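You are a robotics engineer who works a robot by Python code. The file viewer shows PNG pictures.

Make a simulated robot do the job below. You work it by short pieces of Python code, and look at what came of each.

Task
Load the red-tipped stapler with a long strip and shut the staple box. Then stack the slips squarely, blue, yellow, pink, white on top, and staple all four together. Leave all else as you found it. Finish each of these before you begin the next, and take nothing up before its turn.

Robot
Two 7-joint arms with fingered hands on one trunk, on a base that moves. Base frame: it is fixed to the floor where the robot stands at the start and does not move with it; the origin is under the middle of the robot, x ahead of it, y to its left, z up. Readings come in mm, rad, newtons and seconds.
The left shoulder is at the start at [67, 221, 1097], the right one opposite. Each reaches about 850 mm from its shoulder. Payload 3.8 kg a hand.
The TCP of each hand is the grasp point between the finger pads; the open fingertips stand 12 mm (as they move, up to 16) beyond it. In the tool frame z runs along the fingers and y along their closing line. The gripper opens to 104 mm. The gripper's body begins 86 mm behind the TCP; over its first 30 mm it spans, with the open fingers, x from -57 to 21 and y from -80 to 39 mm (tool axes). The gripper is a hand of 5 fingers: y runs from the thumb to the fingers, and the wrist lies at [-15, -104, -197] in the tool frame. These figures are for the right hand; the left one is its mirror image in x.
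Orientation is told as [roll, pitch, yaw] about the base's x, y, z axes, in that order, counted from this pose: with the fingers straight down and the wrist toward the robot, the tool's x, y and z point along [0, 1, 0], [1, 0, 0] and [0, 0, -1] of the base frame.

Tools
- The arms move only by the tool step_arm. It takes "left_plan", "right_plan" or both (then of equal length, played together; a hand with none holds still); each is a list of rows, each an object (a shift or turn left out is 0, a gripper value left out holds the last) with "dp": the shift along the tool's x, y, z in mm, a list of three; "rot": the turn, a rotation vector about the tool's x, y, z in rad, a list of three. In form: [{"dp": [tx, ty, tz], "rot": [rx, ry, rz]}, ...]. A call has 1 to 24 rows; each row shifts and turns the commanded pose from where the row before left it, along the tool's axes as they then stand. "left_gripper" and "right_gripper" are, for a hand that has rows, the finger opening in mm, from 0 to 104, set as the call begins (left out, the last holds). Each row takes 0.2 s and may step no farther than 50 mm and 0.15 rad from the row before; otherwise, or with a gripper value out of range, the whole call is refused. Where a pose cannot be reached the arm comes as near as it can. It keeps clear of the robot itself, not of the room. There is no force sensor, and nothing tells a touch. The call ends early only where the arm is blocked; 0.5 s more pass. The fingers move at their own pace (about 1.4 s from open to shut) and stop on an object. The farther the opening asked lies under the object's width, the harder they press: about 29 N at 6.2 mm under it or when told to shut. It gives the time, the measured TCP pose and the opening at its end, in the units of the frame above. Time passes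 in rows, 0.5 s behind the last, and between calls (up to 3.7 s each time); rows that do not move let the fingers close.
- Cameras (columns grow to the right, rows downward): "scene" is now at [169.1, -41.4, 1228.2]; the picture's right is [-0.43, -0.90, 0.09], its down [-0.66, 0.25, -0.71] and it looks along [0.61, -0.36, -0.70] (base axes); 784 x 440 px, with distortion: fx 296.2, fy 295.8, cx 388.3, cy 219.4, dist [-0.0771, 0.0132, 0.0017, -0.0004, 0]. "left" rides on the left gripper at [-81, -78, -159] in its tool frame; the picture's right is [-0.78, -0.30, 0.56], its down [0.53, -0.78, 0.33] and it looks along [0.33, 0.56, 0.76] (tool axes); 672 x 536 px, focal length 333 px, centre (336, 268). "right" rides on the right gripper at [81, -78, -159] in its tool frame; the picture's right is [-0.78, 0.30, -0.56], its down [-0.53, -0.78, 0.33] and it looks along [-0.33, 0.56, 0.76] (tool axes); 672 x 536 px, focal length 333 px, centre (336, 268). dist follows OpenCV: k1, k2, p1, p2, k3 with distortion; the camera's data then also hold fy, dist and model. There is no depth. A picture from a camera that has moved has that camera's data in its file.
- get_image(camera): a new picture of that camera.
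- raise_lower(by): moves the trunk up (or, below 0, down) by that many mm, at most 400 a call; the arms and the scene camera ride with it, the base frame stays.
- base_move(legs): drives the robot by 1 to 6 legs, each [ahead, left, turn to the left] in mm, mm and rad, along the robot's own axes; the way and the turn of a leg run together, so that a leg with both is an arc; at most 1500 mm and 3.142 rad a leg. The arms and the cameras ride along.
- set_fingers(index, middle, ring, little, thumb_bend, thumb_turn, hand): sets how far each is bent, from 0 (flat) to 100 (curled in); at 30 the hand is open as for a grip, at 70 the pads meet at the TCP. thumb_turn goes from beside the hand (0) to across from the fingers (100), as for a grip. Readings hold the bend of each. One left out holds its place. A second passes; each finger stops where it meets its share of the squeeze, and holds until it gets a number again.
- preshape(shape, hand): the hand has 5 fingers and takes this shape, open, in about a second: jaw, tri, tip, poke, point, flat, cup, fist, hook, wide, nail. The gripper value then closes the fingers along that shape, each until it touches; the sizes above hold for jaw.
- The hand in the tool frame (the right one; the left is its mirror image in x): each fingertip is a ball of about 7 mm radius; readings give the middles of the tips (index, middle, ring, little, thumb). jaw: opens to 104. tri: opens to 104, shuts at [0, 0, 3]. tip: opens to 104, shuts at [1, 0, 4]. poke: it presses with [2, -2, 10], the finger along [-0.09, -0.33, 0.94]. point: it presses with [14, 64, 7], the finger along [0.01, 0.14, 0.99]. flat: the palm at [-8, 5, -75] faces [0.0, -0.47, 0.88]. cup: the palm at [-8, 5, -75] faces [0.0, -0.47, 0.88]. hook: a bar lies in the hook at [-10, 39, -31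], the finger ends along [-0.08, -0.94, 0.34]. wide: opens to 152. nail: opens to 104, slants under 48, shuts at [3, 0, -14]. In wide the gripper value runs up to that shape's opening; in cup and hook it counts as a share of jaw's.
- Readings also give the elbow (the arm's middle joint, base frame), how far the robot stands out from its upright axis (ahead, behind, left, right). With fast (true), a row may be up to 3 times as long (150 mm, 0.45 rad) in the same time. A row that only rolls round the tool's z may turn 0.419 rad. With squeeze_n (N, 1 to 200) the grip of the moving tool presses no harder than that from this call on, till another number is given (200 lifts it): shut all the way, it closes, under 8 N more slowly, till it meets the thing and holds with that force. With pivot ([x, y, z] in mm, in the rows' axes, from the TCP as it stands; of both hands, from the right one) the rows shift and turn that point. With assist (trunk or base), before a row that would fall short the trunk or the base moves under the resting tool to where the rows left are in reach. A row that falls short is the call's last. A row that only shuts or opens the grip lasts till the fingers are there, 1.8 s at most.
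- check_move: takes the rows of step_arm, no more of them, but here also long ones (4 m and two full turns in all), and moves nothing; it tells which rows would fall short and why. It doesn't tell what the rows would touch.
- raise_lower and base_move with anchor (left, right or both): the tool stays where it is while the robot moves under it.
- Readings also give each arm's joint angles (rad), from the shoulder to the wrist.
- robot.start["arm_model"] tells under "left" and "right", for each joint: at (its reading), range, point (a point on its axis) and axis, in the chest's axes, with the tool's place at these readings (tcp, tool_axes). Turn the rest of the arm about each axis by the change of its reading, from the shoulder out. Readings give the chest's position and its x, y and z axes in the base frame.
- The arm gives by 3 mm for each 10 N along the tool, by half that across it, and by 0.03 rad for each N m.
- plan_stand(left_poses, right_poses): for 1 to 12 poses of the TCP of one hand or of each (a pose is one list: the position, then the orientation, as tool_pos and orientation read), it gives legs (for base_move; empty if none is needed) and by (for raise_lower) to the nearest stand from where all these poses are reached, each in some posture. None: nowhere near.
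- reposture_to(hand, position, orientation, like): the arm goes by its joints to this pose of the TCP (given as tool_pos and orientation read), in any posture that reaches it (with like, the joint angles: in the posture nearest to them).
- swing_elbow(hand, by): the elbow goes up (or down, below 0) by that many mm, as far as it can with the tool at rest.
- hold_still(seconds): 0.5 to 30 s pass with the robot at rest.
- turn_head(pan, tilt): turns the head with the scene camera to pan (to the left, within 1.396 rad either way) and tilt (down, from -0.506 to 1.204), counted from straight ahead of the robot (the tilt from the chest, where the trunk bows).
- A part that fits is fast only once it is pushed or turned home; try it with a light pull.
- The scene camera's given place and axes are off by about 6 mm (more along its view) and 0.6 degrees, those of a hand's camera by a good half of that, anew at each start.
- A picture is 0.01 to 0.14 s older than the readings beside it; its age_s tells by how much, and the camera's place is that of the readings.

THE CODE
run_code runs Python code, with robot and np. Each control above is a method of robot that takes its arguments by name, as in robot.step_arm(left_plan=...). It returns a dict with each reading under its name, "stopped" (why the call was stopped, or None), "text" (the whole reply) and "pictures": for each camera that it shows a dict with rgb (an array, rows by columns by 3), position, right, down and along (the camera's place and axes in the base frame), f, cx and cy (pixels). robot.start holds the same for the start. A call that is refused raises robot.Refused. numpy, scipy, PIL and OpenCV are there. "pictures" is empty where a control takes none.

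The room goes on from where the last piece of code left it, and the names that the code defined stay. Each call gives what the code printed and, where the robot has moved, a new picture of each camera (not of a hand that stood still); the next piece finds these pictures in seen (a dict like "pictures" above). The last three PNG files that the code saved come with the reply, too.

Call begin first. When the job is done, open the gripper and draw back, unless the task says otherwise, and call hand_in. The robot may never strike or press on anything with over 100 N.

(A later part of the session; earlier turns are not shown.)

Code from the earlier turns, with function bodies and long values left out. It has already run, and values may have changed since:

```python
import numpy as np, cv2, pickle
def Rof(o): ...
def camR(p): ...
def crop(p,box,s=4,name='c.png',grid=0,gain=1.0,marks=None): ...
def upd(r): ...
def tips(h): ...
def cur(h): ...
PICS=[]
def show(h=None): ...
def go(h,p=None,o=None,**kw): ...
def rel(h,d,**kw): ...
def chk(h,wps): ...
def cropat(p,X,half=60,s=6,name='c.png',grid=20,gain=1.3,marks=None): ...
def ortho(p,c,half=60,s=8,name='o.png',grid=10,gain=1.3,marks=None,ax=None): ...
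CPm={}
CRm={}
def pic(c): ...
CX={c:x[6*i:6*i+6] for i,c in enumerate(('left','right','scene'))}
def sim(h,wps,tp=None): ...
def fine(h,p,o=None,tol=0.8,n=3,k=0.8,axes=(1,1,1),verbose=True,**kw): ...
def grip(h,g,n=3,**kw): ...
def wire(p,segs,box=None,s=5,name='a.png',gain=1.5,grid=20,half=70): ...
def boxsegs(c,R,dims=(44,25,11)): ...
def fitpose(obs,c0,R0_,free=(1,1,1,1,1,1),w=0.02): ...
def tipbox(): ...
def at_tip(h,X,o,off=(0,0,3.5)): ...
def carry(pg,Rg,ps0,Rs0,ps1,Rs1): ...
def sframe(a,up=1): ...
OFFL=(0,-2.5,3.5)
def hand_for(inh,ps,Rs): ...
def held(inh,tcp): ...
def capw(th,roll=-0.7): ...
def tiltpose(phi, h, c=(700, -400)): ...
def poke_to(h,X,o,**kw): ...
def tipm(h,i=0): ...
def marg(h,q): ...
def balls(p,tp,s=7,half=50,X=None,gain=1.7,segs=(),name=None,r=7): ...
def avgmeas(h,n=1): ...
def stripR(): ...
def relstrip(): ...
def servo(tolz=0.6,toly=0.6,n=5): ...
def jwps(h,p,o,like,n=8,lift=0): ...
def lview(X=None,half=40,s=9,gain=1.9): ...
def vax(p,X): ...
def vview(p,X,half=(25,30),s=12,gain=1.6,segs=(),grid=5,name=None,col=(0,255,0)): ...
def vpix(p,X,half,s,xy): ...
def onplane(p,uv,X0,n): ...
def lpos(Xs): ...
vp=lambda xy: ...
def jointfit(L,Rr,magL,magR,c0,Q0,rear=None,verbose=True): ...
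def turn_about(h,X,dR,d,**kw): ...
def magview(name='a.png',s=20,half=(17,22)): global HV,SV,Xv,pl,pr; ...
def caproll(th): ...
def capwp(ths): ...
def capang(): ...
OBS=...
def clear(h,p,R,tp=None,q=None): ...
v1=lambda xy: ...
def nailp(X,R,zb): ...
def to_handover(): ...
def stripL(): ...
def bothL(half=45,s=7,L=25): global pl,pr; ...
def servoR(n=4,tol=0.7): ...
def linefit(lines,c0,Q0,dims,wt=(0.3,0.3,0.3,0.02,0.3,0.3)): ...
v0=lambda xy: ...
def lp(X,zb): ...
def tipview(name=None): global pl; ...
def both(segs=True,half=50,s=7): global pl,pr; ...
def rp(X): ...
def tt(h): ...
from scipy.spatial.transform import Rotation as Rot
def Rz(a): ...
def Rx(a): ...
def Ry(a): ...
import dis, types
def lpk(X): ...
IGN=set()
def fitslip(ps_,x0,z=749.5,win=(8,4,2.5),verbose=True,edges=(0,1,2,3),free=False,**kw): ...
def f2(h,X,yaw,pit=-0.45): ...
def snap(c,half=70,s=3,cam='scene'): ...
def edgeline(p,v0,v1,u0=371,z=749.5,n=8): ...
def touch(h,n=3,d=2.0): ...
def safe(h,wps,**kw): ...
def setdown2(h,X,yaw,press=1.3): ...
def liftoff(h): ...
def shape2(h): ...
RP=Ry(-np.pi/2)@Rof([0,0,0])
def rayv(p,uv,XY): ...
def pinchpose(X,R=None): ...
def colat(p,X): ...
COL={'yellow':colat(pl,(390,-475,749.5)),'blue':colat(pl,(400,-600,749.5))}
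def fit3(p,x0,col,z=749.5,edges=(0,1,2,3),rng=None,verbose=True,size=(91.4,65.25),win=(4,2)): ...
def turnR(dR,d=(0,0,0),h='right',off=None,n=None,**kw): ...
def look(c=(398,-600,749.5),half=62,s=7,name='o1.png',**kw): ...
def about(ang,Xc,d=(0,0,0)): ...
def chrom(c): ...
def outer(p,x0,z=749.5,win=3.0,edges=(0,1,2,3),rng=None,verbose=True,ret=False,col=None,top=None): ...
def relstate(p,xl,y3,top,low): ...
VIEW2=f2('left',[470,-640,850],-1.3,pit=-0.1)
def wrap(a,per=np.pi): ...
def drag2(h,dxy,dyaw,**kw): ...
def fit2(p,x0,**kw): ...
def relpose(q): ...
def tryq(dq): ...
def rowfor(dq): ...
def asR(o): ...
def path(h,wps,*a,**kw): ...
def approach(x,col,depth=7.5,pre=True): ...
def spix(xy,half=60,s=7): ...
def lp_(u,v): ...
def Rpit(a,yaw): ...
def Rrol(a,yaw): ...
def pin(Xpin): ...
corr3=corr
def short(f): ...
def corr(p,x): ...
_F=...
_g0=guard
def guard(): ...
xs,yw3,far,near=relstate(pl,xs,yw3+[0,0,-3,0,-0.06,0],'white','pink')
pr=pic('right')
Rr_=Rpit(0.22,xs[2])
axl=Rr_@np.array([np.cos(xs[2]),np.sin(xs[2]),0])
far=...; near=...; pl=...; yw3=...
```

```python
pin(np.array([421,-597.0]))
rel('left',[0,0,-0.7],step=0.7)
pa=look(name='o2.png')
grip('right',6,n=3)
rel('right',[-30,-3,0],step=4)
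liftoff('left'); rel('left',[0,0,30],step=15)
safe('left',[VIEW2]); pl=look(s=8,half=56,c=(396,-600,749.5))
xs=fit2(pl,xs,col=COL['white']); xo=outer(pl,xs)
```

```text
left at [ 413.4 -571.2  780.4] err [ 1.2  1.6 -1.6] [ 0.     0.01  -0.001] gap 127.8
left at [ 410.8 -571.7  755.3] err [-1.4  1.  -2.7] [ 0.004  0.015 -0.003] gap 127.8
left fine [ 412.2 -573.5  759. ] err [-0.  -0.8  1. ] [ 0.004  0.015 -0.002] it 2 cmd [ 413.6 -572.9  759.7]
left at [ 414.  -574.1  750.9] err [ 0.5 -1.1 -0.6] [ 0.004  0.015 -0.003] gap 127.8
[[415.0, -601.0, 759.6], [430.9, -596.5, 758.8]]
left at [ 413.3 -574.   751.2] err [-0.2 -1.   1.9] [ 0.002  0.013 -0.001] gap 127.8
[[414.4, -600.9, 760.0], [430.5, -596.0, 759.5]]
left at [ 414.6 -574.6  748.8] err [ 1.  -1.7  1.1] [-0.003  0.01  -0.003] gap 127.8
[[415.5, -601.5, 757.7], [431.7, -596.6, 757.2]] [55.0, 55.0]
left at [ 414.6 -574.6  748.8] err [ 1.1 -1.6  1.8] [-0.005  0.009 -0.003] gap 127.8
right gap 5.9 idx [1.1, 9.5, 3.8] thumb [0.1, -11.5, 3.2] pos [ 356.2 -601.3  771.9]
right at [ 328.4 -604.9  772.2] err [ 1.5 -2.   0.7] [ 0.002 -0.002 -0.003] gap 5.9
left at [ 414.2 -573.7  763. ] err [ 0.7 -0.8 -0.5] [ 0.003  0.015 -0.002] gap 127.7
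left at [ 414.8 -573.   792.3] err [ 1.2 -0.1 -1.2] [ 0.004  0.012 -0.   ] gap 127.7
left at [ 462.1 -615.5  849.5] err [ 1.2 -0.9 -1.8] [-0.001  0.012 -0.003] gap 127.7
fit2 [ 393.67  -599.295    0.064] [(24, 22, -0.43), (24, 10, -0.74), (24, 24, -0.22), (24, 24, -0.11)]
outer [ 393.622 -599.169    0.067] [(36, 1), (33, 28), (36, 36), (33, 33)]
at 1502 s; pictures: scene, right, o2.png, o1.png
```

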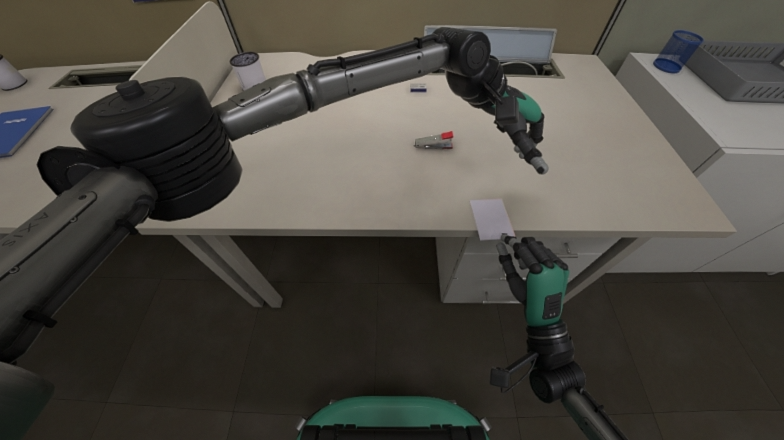

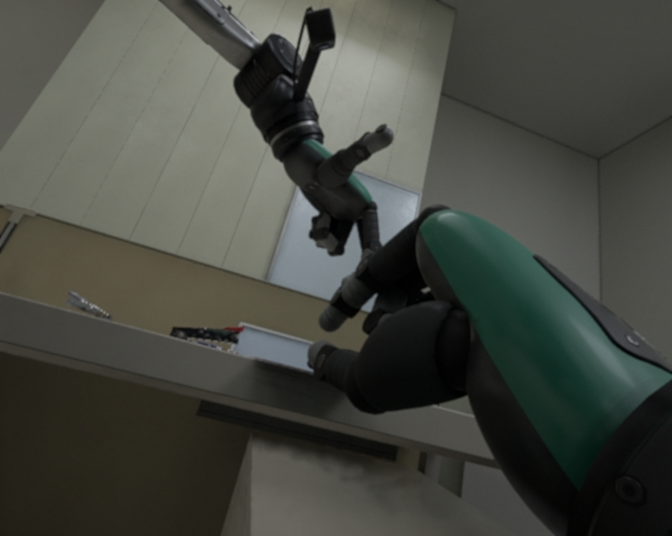

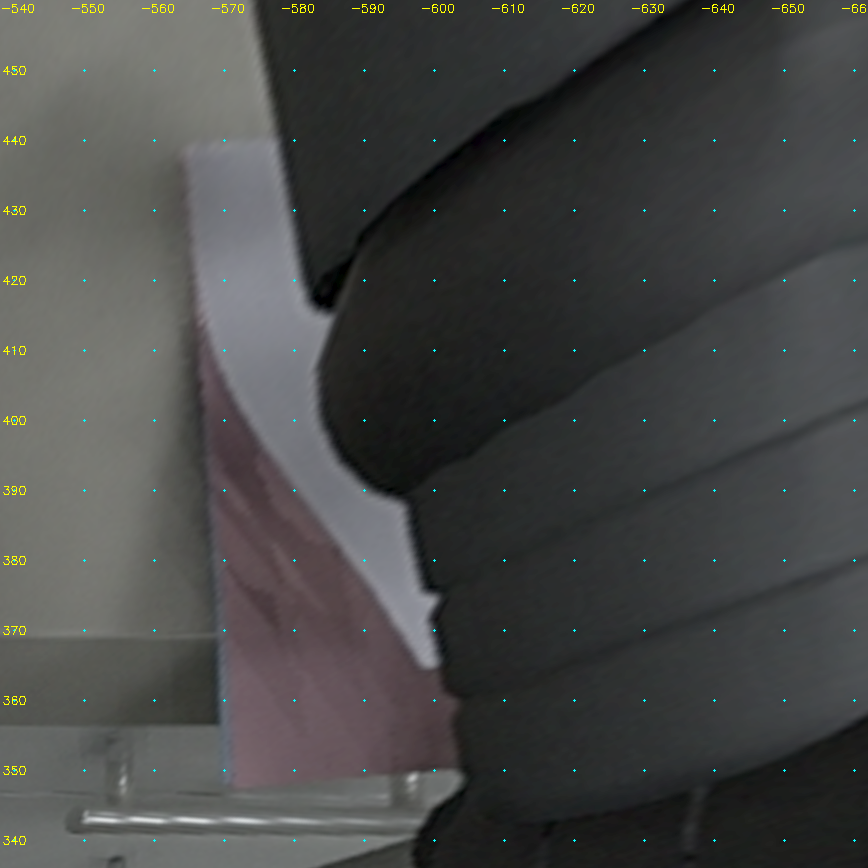

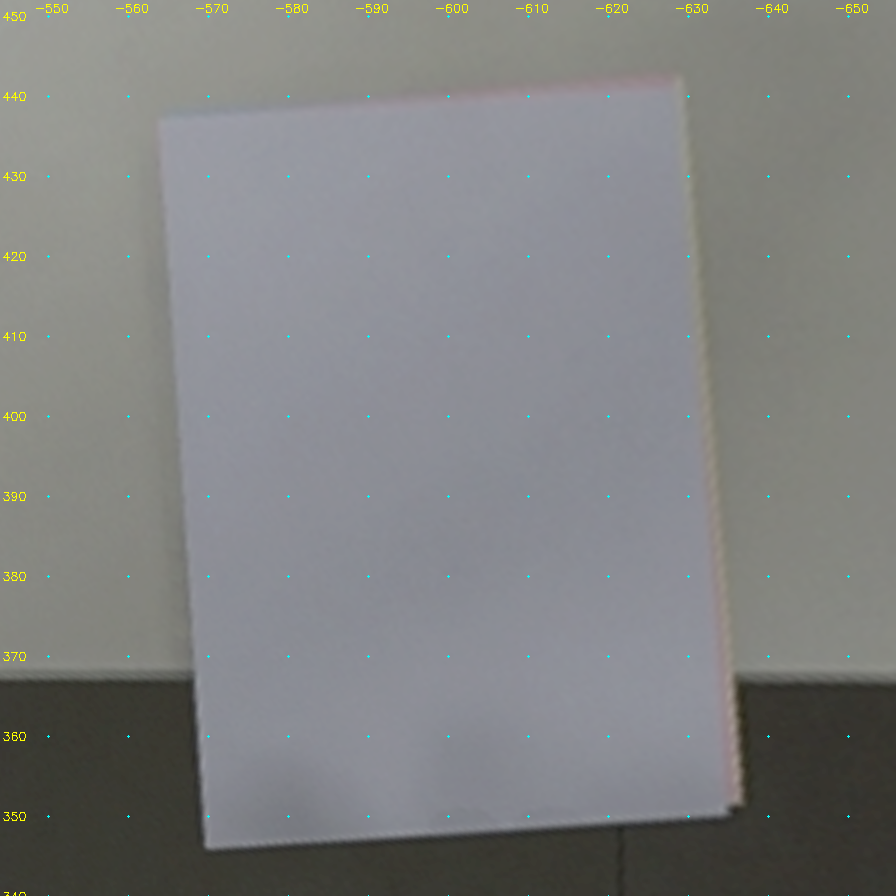

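```python
safe('right',[pinchpose([305,-640,755],Rx(0.17)@Rz(0.4)@RP)],minc=5)
safe('left',[(np.array([520,-470,880.]),[-0.2,-0.1,-0.5])])
rel('left',[0,0,0.1],squeeze_n=200,quiet=True); upd(robot.preshape(shape='tip',hand='left')); grip('left',36,n=10,squeeze_n=200); print(tt('left'))
oS=[-0.35,0,0.02]
def lpin(X,o): return np.array(X,float)-Rof(o)@OFFL, o
print(sim('left',[lpin([599,-499,830],oS),lpin([599,-499,771],oS)]), chk('left',[lpin([599,-499,830],oS),lpin([599,-499,771],oS),lpin([383,-505,771],oS)])[:200])
safe('left',[lpin([599,-499,812],oS)])
pl=pic('left'); ortho(pl,(600,-508,770),half=60,s=7,name='o1.png',grid=10,gain=1.6)
```

```text
right at [ 300.9 -642.9  757.8] err [-0.8 -1.3  1.6] [ 0.003  0.002 -0.003] gap 5.9
left at [ 522.3 -471.8  880.2] err [ 2.3 -1.8  0.2] [-0.005  0.008 -0.003] gap 127.7
left at [ 522.5 -473.1  879.7] err [ 2.5 -3.1 -0.4] [-0.002  0.008 -0.006] gap 128.0
left gap 37.0 idx [0.1, 24.8, 3.9] thumb [0.2, -26.3, 2.5] pos [ 522.2 -471.4  878.8]
[[  0.1  24.8   3.9]
 [  9.4  -3.8 -47. ]
 [ 24.4  -7.  -54.9]
 [ 37.3  -8.  -61.4]
 [  0.2 -26.3   2.5]]
(0.0, 3.8, 269.6, array([ 1.58,  0.04, -1.69,  0.82,  1.1 , -0.7 ,  1.17])) every row is in reach
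left fingertips at the last pose, as now bent (base frame): [[538.0, -367.0, 770.0], [503.0, -350.0, 815.0], [496.0, -335.0, 817.0], [490.0, -322.0, 819.0], [490.0, -382.0, 771.0
left at [ 601.8 -497.   811.5] err [ 0.3  0.7 -3.8] [-0.     0.011 -0.006] gap 36.9
at 1512 s; pictures: scene, right, left, o1.png
```

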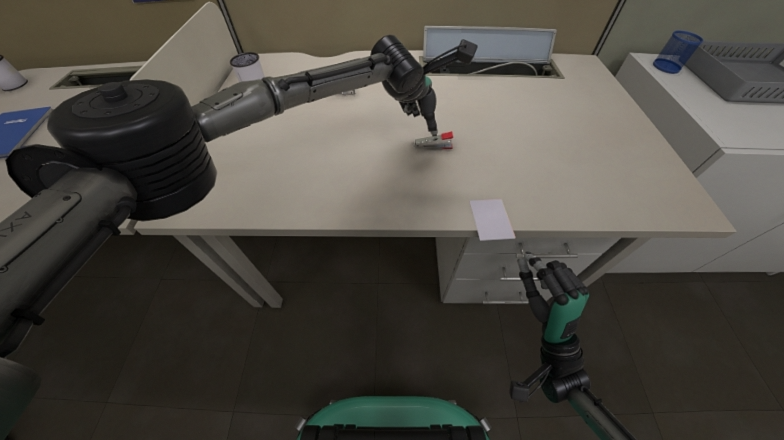

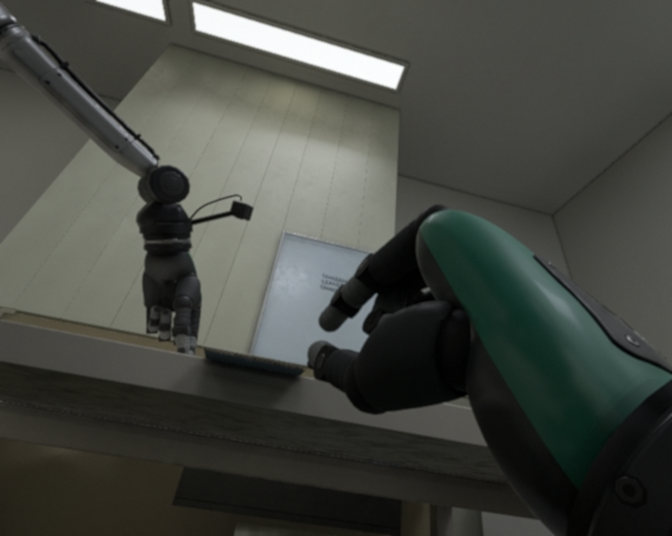

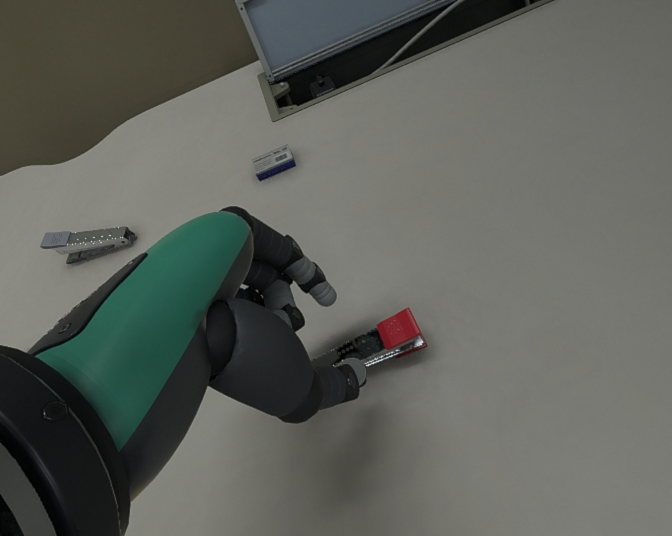

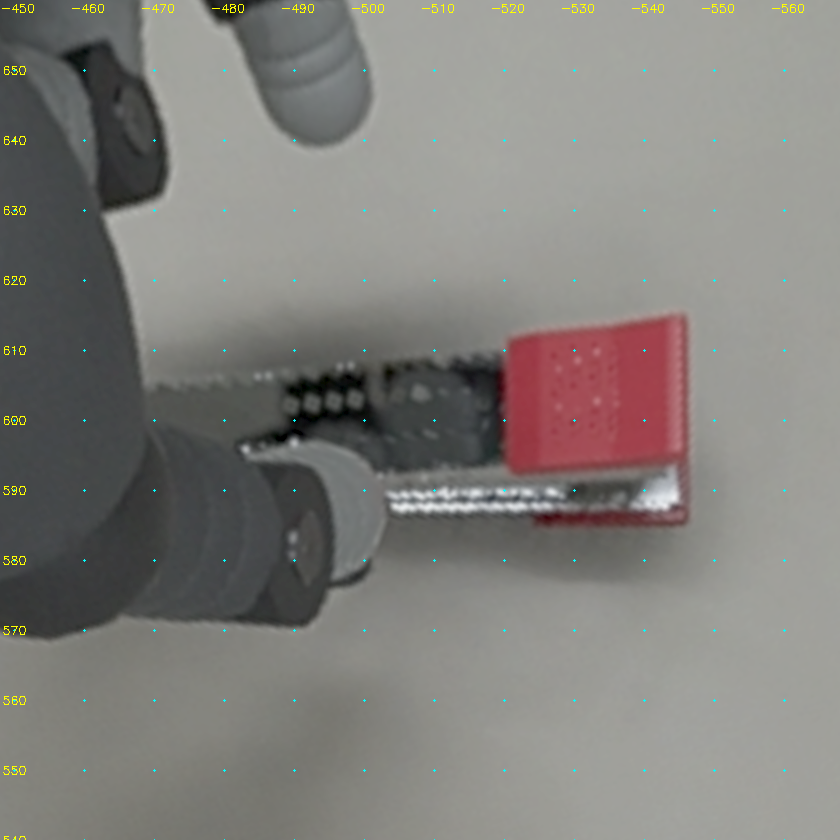

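```python
import inspect
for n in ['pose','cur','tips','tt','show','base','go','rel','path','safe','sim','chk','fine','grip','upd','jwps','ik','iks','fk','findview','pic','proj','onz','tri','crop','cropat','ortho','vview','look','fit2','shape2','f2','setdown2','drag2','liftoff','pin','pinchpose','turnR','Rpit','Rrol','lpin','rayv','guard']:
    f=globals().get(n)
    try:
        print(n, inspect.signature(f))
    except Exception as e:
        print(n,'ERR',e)
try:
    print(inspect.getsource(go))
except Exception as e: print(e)
show('left'); show('right')
print(OBS, IGN)
```

```text
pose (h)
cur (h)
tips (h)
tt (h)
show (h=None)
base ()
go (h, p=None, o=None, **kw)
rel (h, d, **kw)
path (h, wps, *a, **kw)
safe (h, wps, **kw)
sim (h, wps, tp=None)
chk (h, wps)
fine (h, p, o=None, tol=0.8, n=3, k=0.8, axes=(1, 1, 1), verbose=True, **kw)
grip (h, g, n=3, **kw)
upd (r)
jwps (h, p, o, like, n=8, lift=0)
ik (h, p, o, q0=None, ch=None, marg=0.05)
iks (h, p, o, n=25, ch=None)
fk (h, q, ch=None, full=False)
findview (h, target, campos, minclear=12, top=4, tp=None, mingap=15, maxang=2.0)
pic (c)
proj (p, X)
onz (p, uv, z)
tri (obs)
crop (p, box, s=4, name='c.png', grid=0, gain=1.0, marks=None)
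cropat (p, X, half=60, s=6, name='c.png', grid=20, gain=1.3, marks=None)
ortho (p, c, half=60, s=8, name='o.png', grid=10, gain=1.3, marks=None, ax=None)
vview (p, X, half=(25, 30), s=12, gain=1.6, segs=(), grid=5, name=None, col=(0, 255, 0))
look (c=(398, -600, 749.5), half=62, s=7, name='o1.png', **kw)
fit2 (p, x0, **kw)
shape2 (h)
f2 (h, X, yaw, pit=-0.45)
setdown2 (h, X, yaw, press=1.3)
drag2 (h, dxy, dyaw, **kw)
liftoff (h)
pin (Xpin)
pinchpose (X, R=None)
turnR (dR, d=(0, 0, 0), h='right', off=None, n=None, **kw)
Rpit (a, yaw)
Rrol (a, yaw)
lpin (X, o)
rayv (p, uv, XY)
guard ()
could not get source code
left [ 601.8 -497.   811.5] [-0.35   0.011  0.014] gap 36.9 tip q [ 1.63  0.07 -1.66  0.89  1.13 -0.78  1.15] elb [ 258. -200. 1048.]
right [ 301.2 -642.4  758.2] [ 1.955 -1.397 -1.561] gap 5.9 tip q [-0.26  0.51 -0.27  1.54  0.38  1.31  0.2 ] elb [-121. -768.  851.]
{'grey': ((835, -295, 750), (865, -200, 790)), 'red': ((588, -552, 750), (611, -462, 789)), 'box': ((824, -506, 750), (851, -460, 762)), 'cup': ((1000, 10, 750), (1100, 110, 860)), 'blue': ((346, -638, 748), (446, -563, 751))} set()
at 1512 s; pictures: none, as the robot has not moved
```

```python
import dis
pl=pic('left'); ps_=pic('scene'); pr=pic('right')
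from PIL import Image
Image.fromarray(pl['rgb']).save('l.png'); Image.fromarray(ps_['rgb']).save('s.png'); Image.fromarray(pr['rgb']).save('r.png')
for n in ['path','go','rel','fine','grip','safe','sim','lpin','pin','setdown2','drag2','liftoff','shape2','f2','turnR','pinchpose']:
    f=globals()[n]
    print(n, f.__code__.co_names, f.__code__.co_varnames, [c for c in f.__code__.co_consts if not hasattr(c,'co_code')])
```

```text
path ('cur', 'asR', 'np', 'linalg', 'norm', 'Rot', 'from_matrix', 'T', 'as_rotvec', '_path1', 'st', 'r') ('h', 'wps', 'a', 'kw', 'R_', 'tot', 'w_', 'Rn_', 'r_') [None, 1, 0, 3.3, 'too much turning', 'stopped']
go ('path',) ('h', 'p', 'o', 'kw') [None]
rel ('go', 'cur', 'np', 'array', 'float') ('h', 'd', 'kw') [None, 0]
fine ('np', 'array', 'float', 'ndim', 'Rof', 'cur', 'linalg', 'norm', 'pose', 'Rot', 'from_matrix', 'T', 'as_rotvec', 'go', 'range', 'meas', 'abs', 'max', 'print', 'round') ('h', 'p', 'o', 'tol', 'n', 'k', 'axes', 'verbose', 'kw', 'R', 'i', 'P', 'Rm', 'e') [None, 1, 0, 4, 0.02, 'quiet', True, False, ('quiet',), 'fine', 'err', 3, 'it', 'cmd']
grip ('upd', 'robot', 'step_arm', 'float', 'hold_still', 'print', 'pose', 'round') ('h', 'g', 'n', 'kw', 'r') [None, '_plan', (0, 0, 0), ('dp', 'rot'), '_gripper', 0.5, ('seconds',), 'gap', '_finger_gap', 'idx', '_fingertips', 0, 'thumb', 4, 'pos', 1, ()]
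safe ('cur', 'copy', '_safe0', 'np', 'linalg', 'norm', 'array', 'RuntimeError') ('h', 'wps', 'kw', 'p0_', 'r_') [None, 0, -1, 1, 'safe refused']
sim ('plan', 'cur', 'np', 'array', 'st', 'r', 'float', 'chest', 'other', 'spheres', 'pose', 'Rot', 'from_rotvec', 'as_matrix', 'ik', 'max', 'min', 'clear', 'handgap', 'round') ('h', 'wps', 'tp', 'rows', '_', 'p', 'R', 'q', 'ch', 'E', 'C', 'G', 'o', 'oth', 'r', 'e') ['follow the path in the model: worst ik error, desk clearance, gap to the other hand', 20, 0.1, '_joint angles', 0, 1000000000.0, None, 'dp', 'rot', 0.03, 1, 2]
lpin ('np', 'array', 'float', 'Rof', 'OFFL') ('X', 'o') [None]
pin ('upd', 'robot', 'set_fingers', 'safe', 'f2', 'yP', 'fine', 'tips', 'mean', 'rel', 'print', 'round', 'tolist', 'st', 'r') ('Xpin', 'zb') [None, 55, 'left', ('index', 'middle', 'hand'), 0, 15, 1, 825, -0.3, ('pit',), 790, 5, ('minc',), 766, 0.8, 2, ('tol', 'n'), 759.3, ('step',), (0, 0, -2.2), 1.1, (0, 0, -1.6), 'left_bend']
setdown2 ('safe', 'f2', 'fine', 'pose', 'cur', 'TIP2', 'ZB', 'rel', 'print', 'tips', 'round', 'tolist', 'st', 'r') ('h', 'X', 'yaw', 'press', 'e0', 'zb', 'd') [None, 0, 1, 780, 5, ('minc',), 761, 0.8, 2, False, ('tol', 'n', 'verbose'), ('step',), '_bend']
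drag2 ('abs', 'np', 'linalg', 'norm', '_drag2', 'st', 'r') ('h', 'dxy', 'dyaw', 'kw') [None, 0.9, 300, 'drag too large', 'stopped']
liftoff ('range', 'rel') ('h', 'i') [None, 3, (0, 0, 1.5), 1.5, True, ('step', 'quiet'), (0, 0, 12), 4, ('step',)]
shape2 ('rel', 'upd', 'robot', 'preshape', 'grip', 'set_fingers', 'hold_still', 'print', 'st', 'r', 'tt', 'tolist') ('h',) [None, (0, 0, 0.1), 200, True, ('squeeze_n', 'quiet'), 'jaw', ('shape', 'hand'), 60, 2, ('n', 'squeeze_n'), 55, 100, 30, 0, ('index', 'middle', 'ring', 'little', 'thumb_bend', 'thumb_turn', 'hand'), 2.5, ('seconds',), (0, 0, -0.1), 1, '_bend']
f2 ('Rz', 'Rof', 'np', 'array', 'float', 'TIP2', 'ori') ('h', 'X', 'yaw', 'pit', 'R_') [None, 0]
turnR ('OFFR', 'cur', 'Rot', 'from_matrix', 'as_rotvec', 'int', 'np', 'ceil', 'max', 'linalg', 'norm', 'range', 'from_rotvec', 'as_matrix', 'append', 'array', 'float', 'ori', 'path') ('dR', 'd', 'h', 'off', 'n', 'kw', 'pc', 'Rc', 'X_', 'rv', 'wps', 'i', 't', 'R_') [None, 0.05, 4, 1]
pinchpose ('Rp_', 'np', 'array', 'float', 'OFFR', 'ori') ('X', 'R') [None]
at 1512 s; pictures: l.png, s.png, r.png
```

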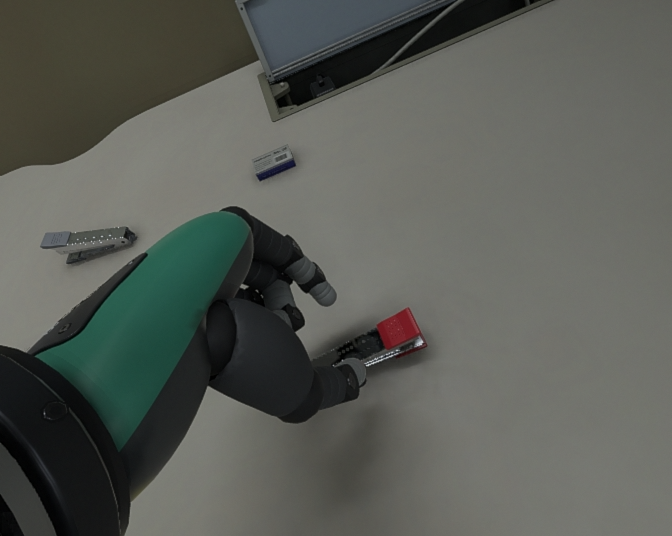

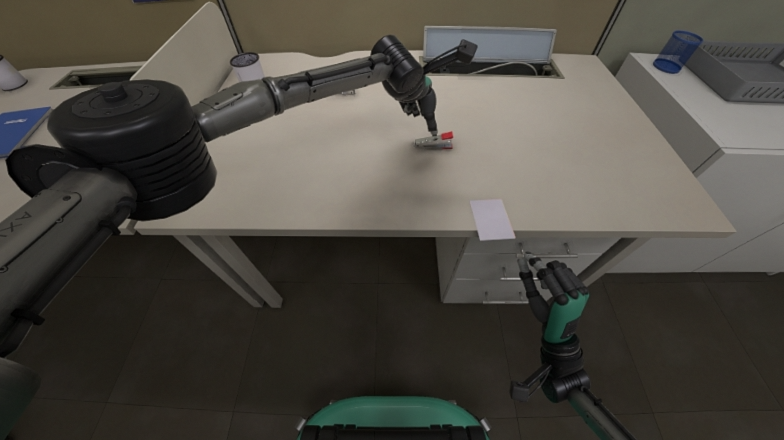

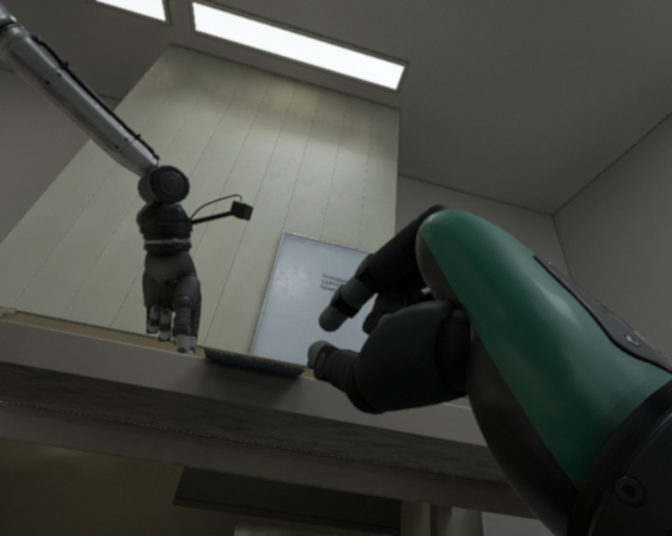

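```python
IGN.add('red')
p,o=lpin([599,-499,790],oS)
safe('left',[(p,o)])
fine('left',p,o)
p,o=lpin([599,-499,773],oS)
go('left',p,o,step=6)
fine('left',p,o,n=2)
print(tips('left').round(1))
pl=pic('left')
cropat(pl,[599,-505,765],half=90,s=5,name='c.png',grid=0)
```

```text
left at [ 601.7 -499.   789.9] err [ 0.3 -1.3 -3.4] [ 0.002  0.008 -0.007] gap 36.9
left fine [ 601.4 -498.   793.8] err [-0.1 -0.2  0.5] [ 0.001  0.01  -0.005] it 2 cmd [ 599.6 -497.1  795.9]
left at [ 603.2 -498.6  773.7] err [ 1.7 -0.9 -2.6] [ 0.004  0.008 -0.006] gap 36.9
left at [ 603.1 -497.3  775.1] err [ 2.8 -0.4 -3.1] [ 0.002  0.01  -0.004] gap 36.9
left fine [ 600.7 -498.4  778. ] err [-0.8 -0.7  1.7] [ 0.003  0.008 -0.004] it 2 cmd [ 599.1 -497.1  779.2]
[[ 625.3 -499.4  773.4]
 [ 596.6 -473.9  818.3]
 [ 593.2 -457.1  820.7]
 [ 591.9 -442.8  822.4]
 [ 574.2 -499.7  775.1]]
at 1516 s; pictures: scene, left, c.png
```

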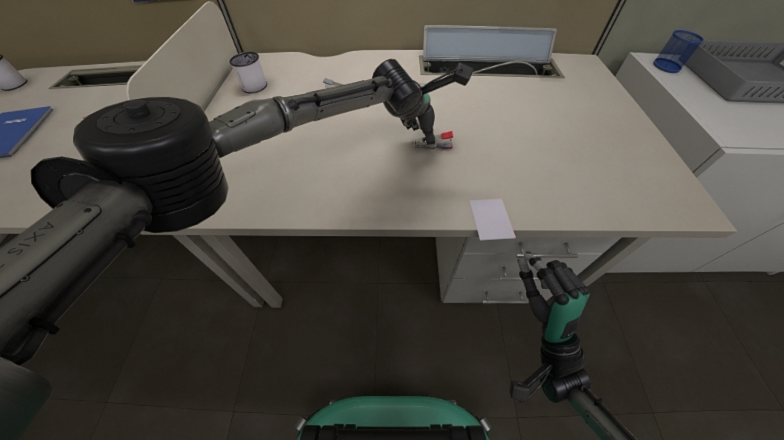

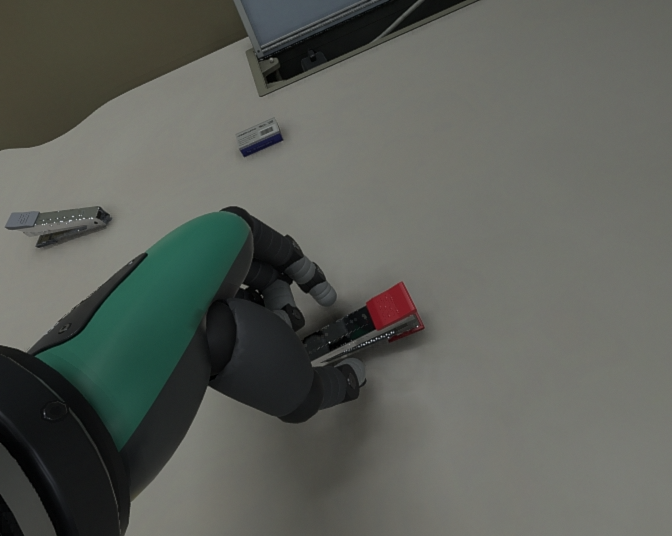

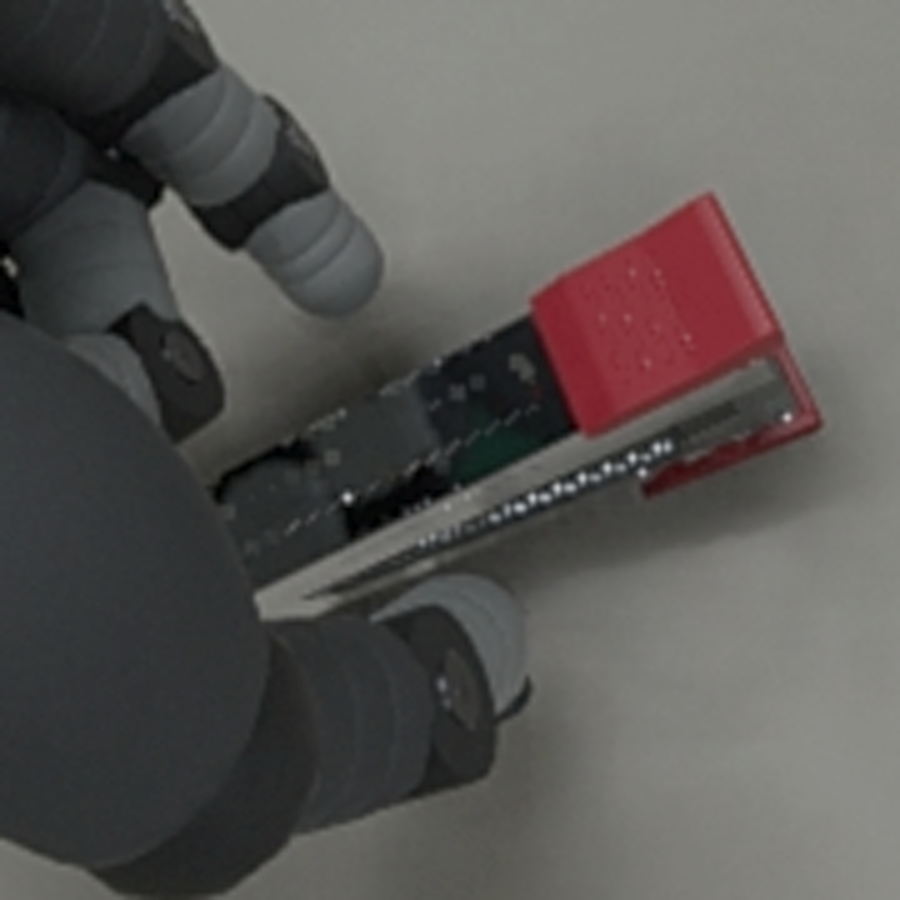

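```python
p,o=lpin([599,-499,770.5],oS)
fine('left',p,o,n=2)
print(tips('left').round(1))
grip('left',24,n=2,squeeze_n=5)
grip('left',0,n=4,squeeze_n=5)
print(tips('left').round(1), tt('left')[[0,4]])
pl=pic('left')
cropat(pl,[599,-505,765],half=90,s=5,name='c.png',grid=0)
```

```text
left at [ 603.  -497.6  772.4] err [ 3.1 -1.9 -2.8] [ 0.003  0.009 -0.003] gap 36.9
left fine [ 602.5 -497.7  772.9] err [ 1.   0.  -0.8] [ 0.003  0.008 -0.004] it 2 cmd [ 599.9 -495.7  775.2]
[[ 627.8 -498.4  768.5]
 [ 599.1 -472.8  813.4]
 [ 595.7 -456.1  815.8]
 [ 594.4 -441.8  817.5]
 [ 576.7 -498.7  770.2]]
left gap 22.7 idx [-0.6, 19.2, 3.8] thumb [0.0, -20.2, 3.2] pos [ 603.1 -497.7  772.5]
left gap 15.5 idx [-1.2, 13.1, 4.4] thumb [-0.2, -13.0, 2.9] pos [ 603.  -497.8  772.4]
[[ 616.1 -500.2  768.6]
 [ 601.6 -471.3  823.3]
 [ 595.9 -453.4  823.5]
 [ 596.9 -439.9  824.9]
 [ 590.  -499.2  769.9]] [[ -1.2  13.1   4.4]
 [ -0.2 -13.    2.9]]
at 1522 s; pictures: scene, left, c.png
```

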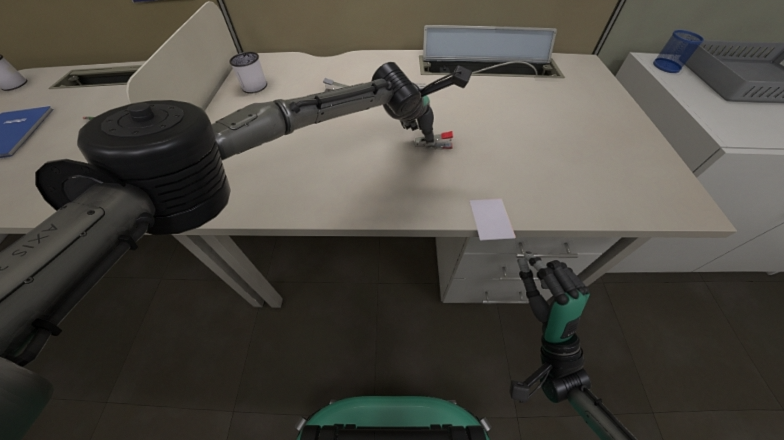

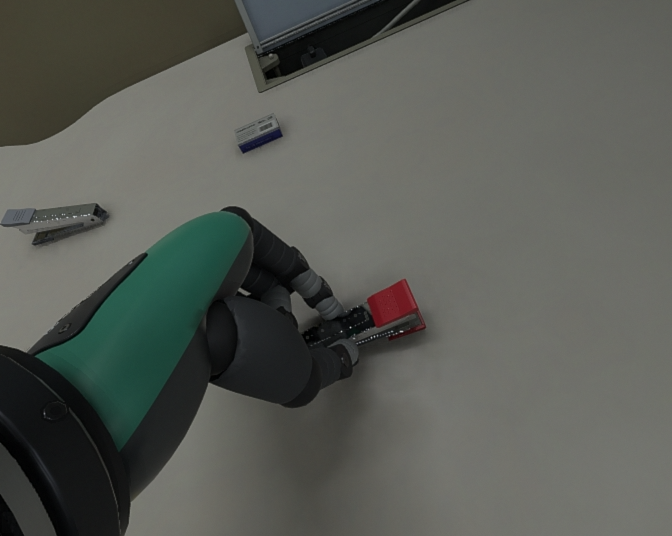

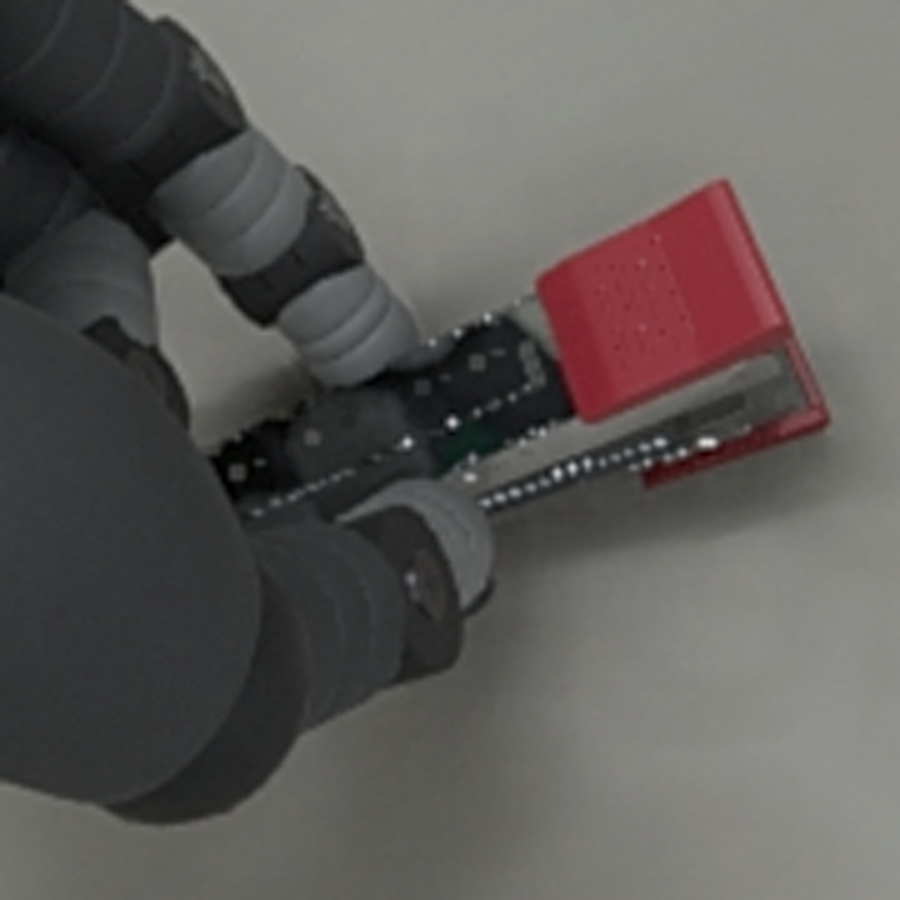

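```python
for i in range(3):
    rel('left',(-50,0,0),step=8)
pl=pic('left')
print(tips('left')[[0,4]].round(1), cur('left')[0])
cropat(pl,[450,-515,765],half=110,s=4,name='c.png',grid=0)
```

```text
left at [ 551.8 -498.   773.2] err [ 1.9 -2.3 -2. ] [ 0.003  0.009 -0.003] gap 15.5
left at [ 501.  -497.6  773.2] err [ 1.1 -1.9 -2. ] [ 0.002  0.009 -0.005] gap 15.1
left at [ 451.7 -497.3  773.1] err [ 1.8 -1.6 -2.1] [ 0.002  0.009 -0.005] gap 15.7
[[ 464.9 -499.8  769.3]
 [ 438.4 -497.5  770.7]] [ 449.902 -495.731  775.198]
at 1527 s; pictures: scene, left, c.png
```

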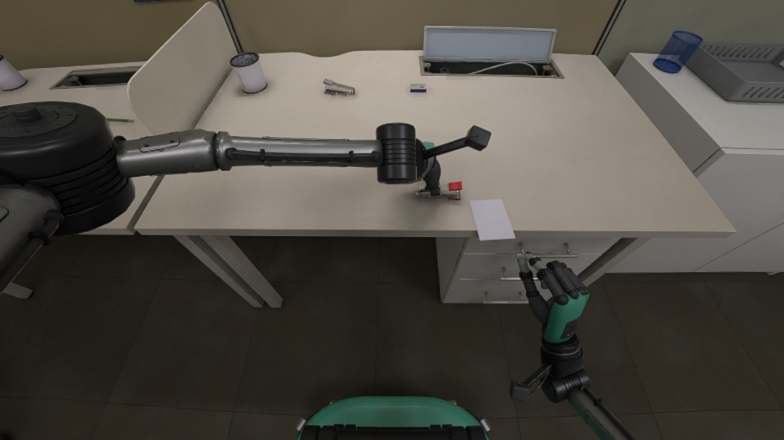

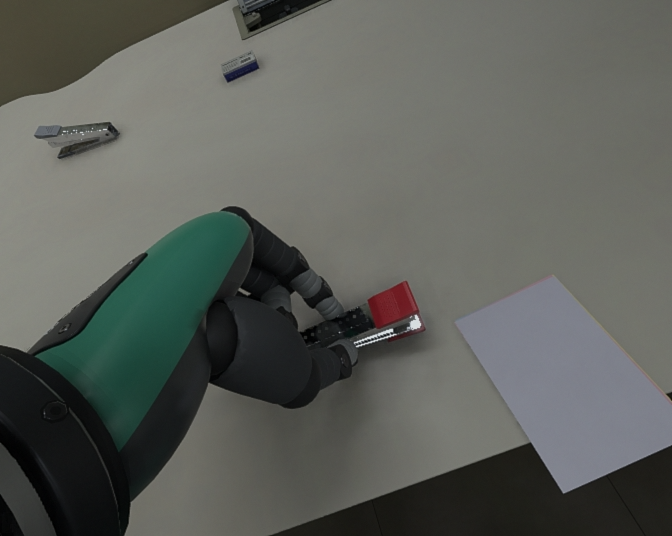

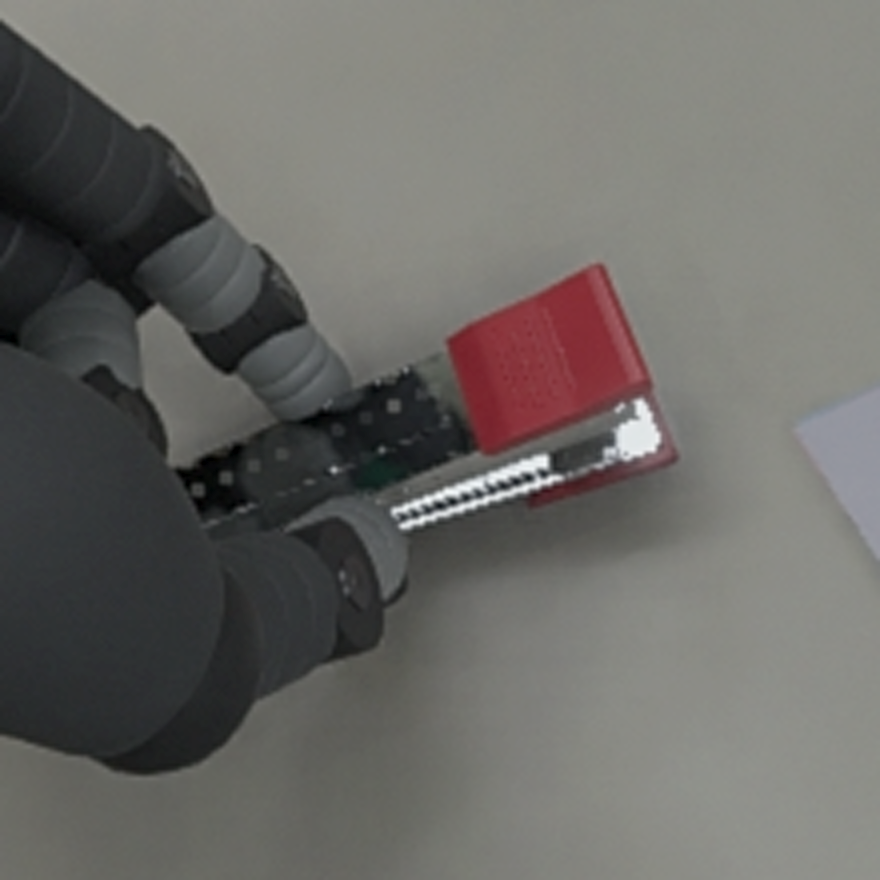

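```python
ortho(pl,(420,-570,750.0),half=90,s=6,name='o1.png',grid=10)
ortho(pl,(450,-530,785.0),half=40,s=10,name='o2.png',grid=10)
try:
    print(fit2(pl,xs,col=COL['white']))
except Exception as e: print('ERR',e)
print(pl['position'])
```

```text
fit2 [ 393.735 -600.423    0.063] [(24, 0, -1.03), (20, 0, -0.95), (19, 19, -0.12), (24, 24, -0.1)]
[ 393.735 -600.423    0.063   91.2     65.   ]
[ 375.046 -521.332  952.391]
at 1527 s; pictures: o1.png, o2.png
```

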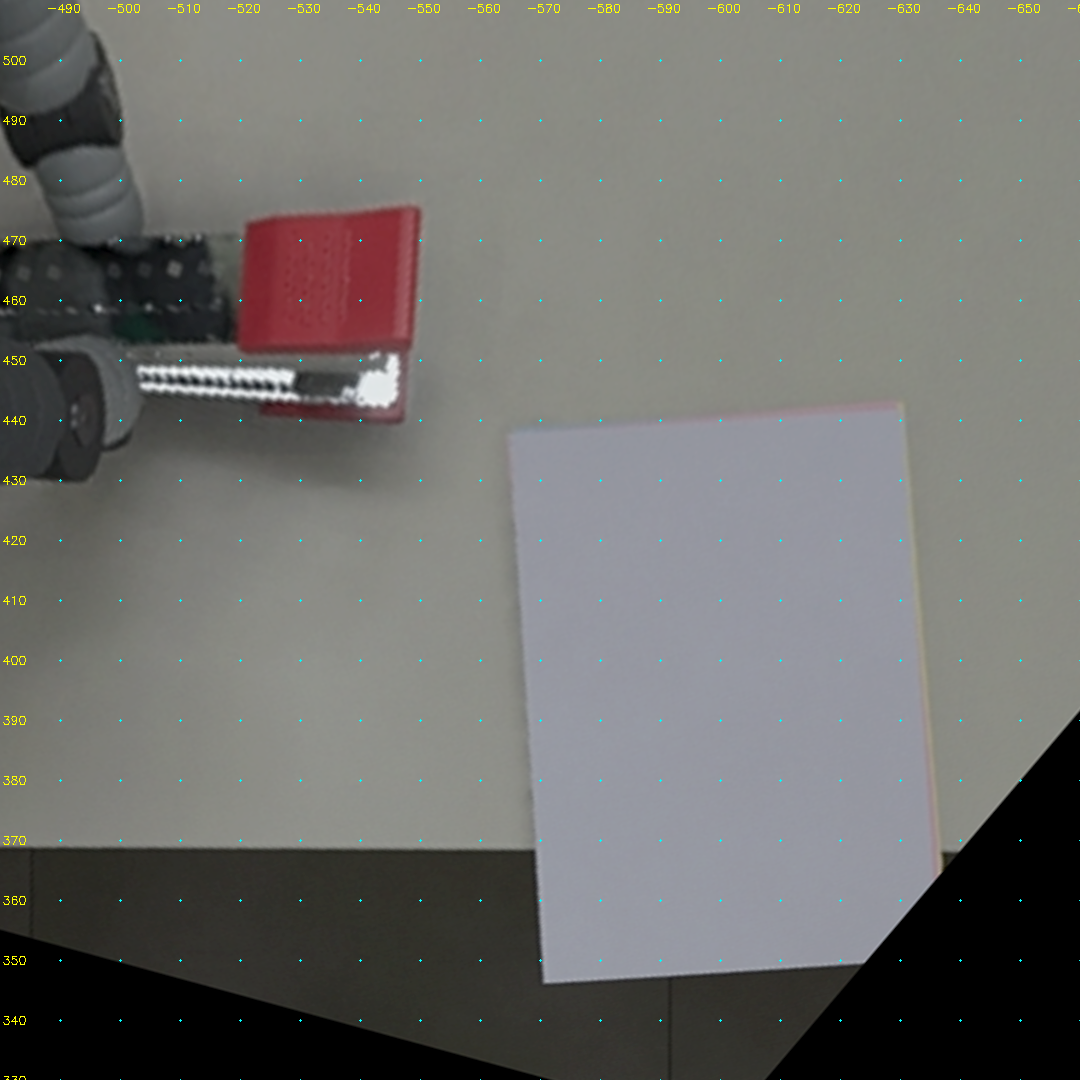

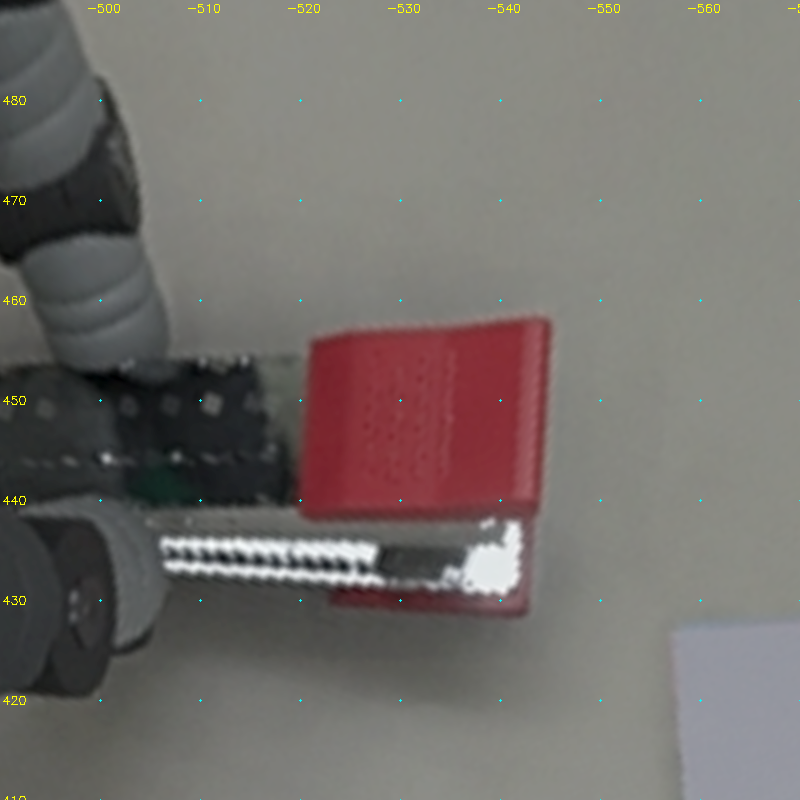

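```python
turnR(Rz(0.13),d=(-20,0,0),h='left',off=OFFL)
rel('left',(-47,0,0),step=6)
pl=pic('left')
print(tips('left')[[0,4]].round(1), cur('left')[0])
ortho(pl,(390,-560,750.0),half=80,s=7,name='o1.png',grid=10)
```

```text
left at [ 432.3 -499.6  775. ] err [ 2.6 -4.2 -0.2] [-0.     0.008 -0.005] gap 14.8
left at [ 385.4 -498.2  774.4] err [ 2.7 -2.8 -0.8] [-0.     0.008 -0.005] gap 14.9
[[ 398.2 -498.7  770.8]
 [ 371.3 -501.6  771.6]] [ 382.719 -495.421  775.198]
at 1531 s; pictures: scene, left, o1.png
```

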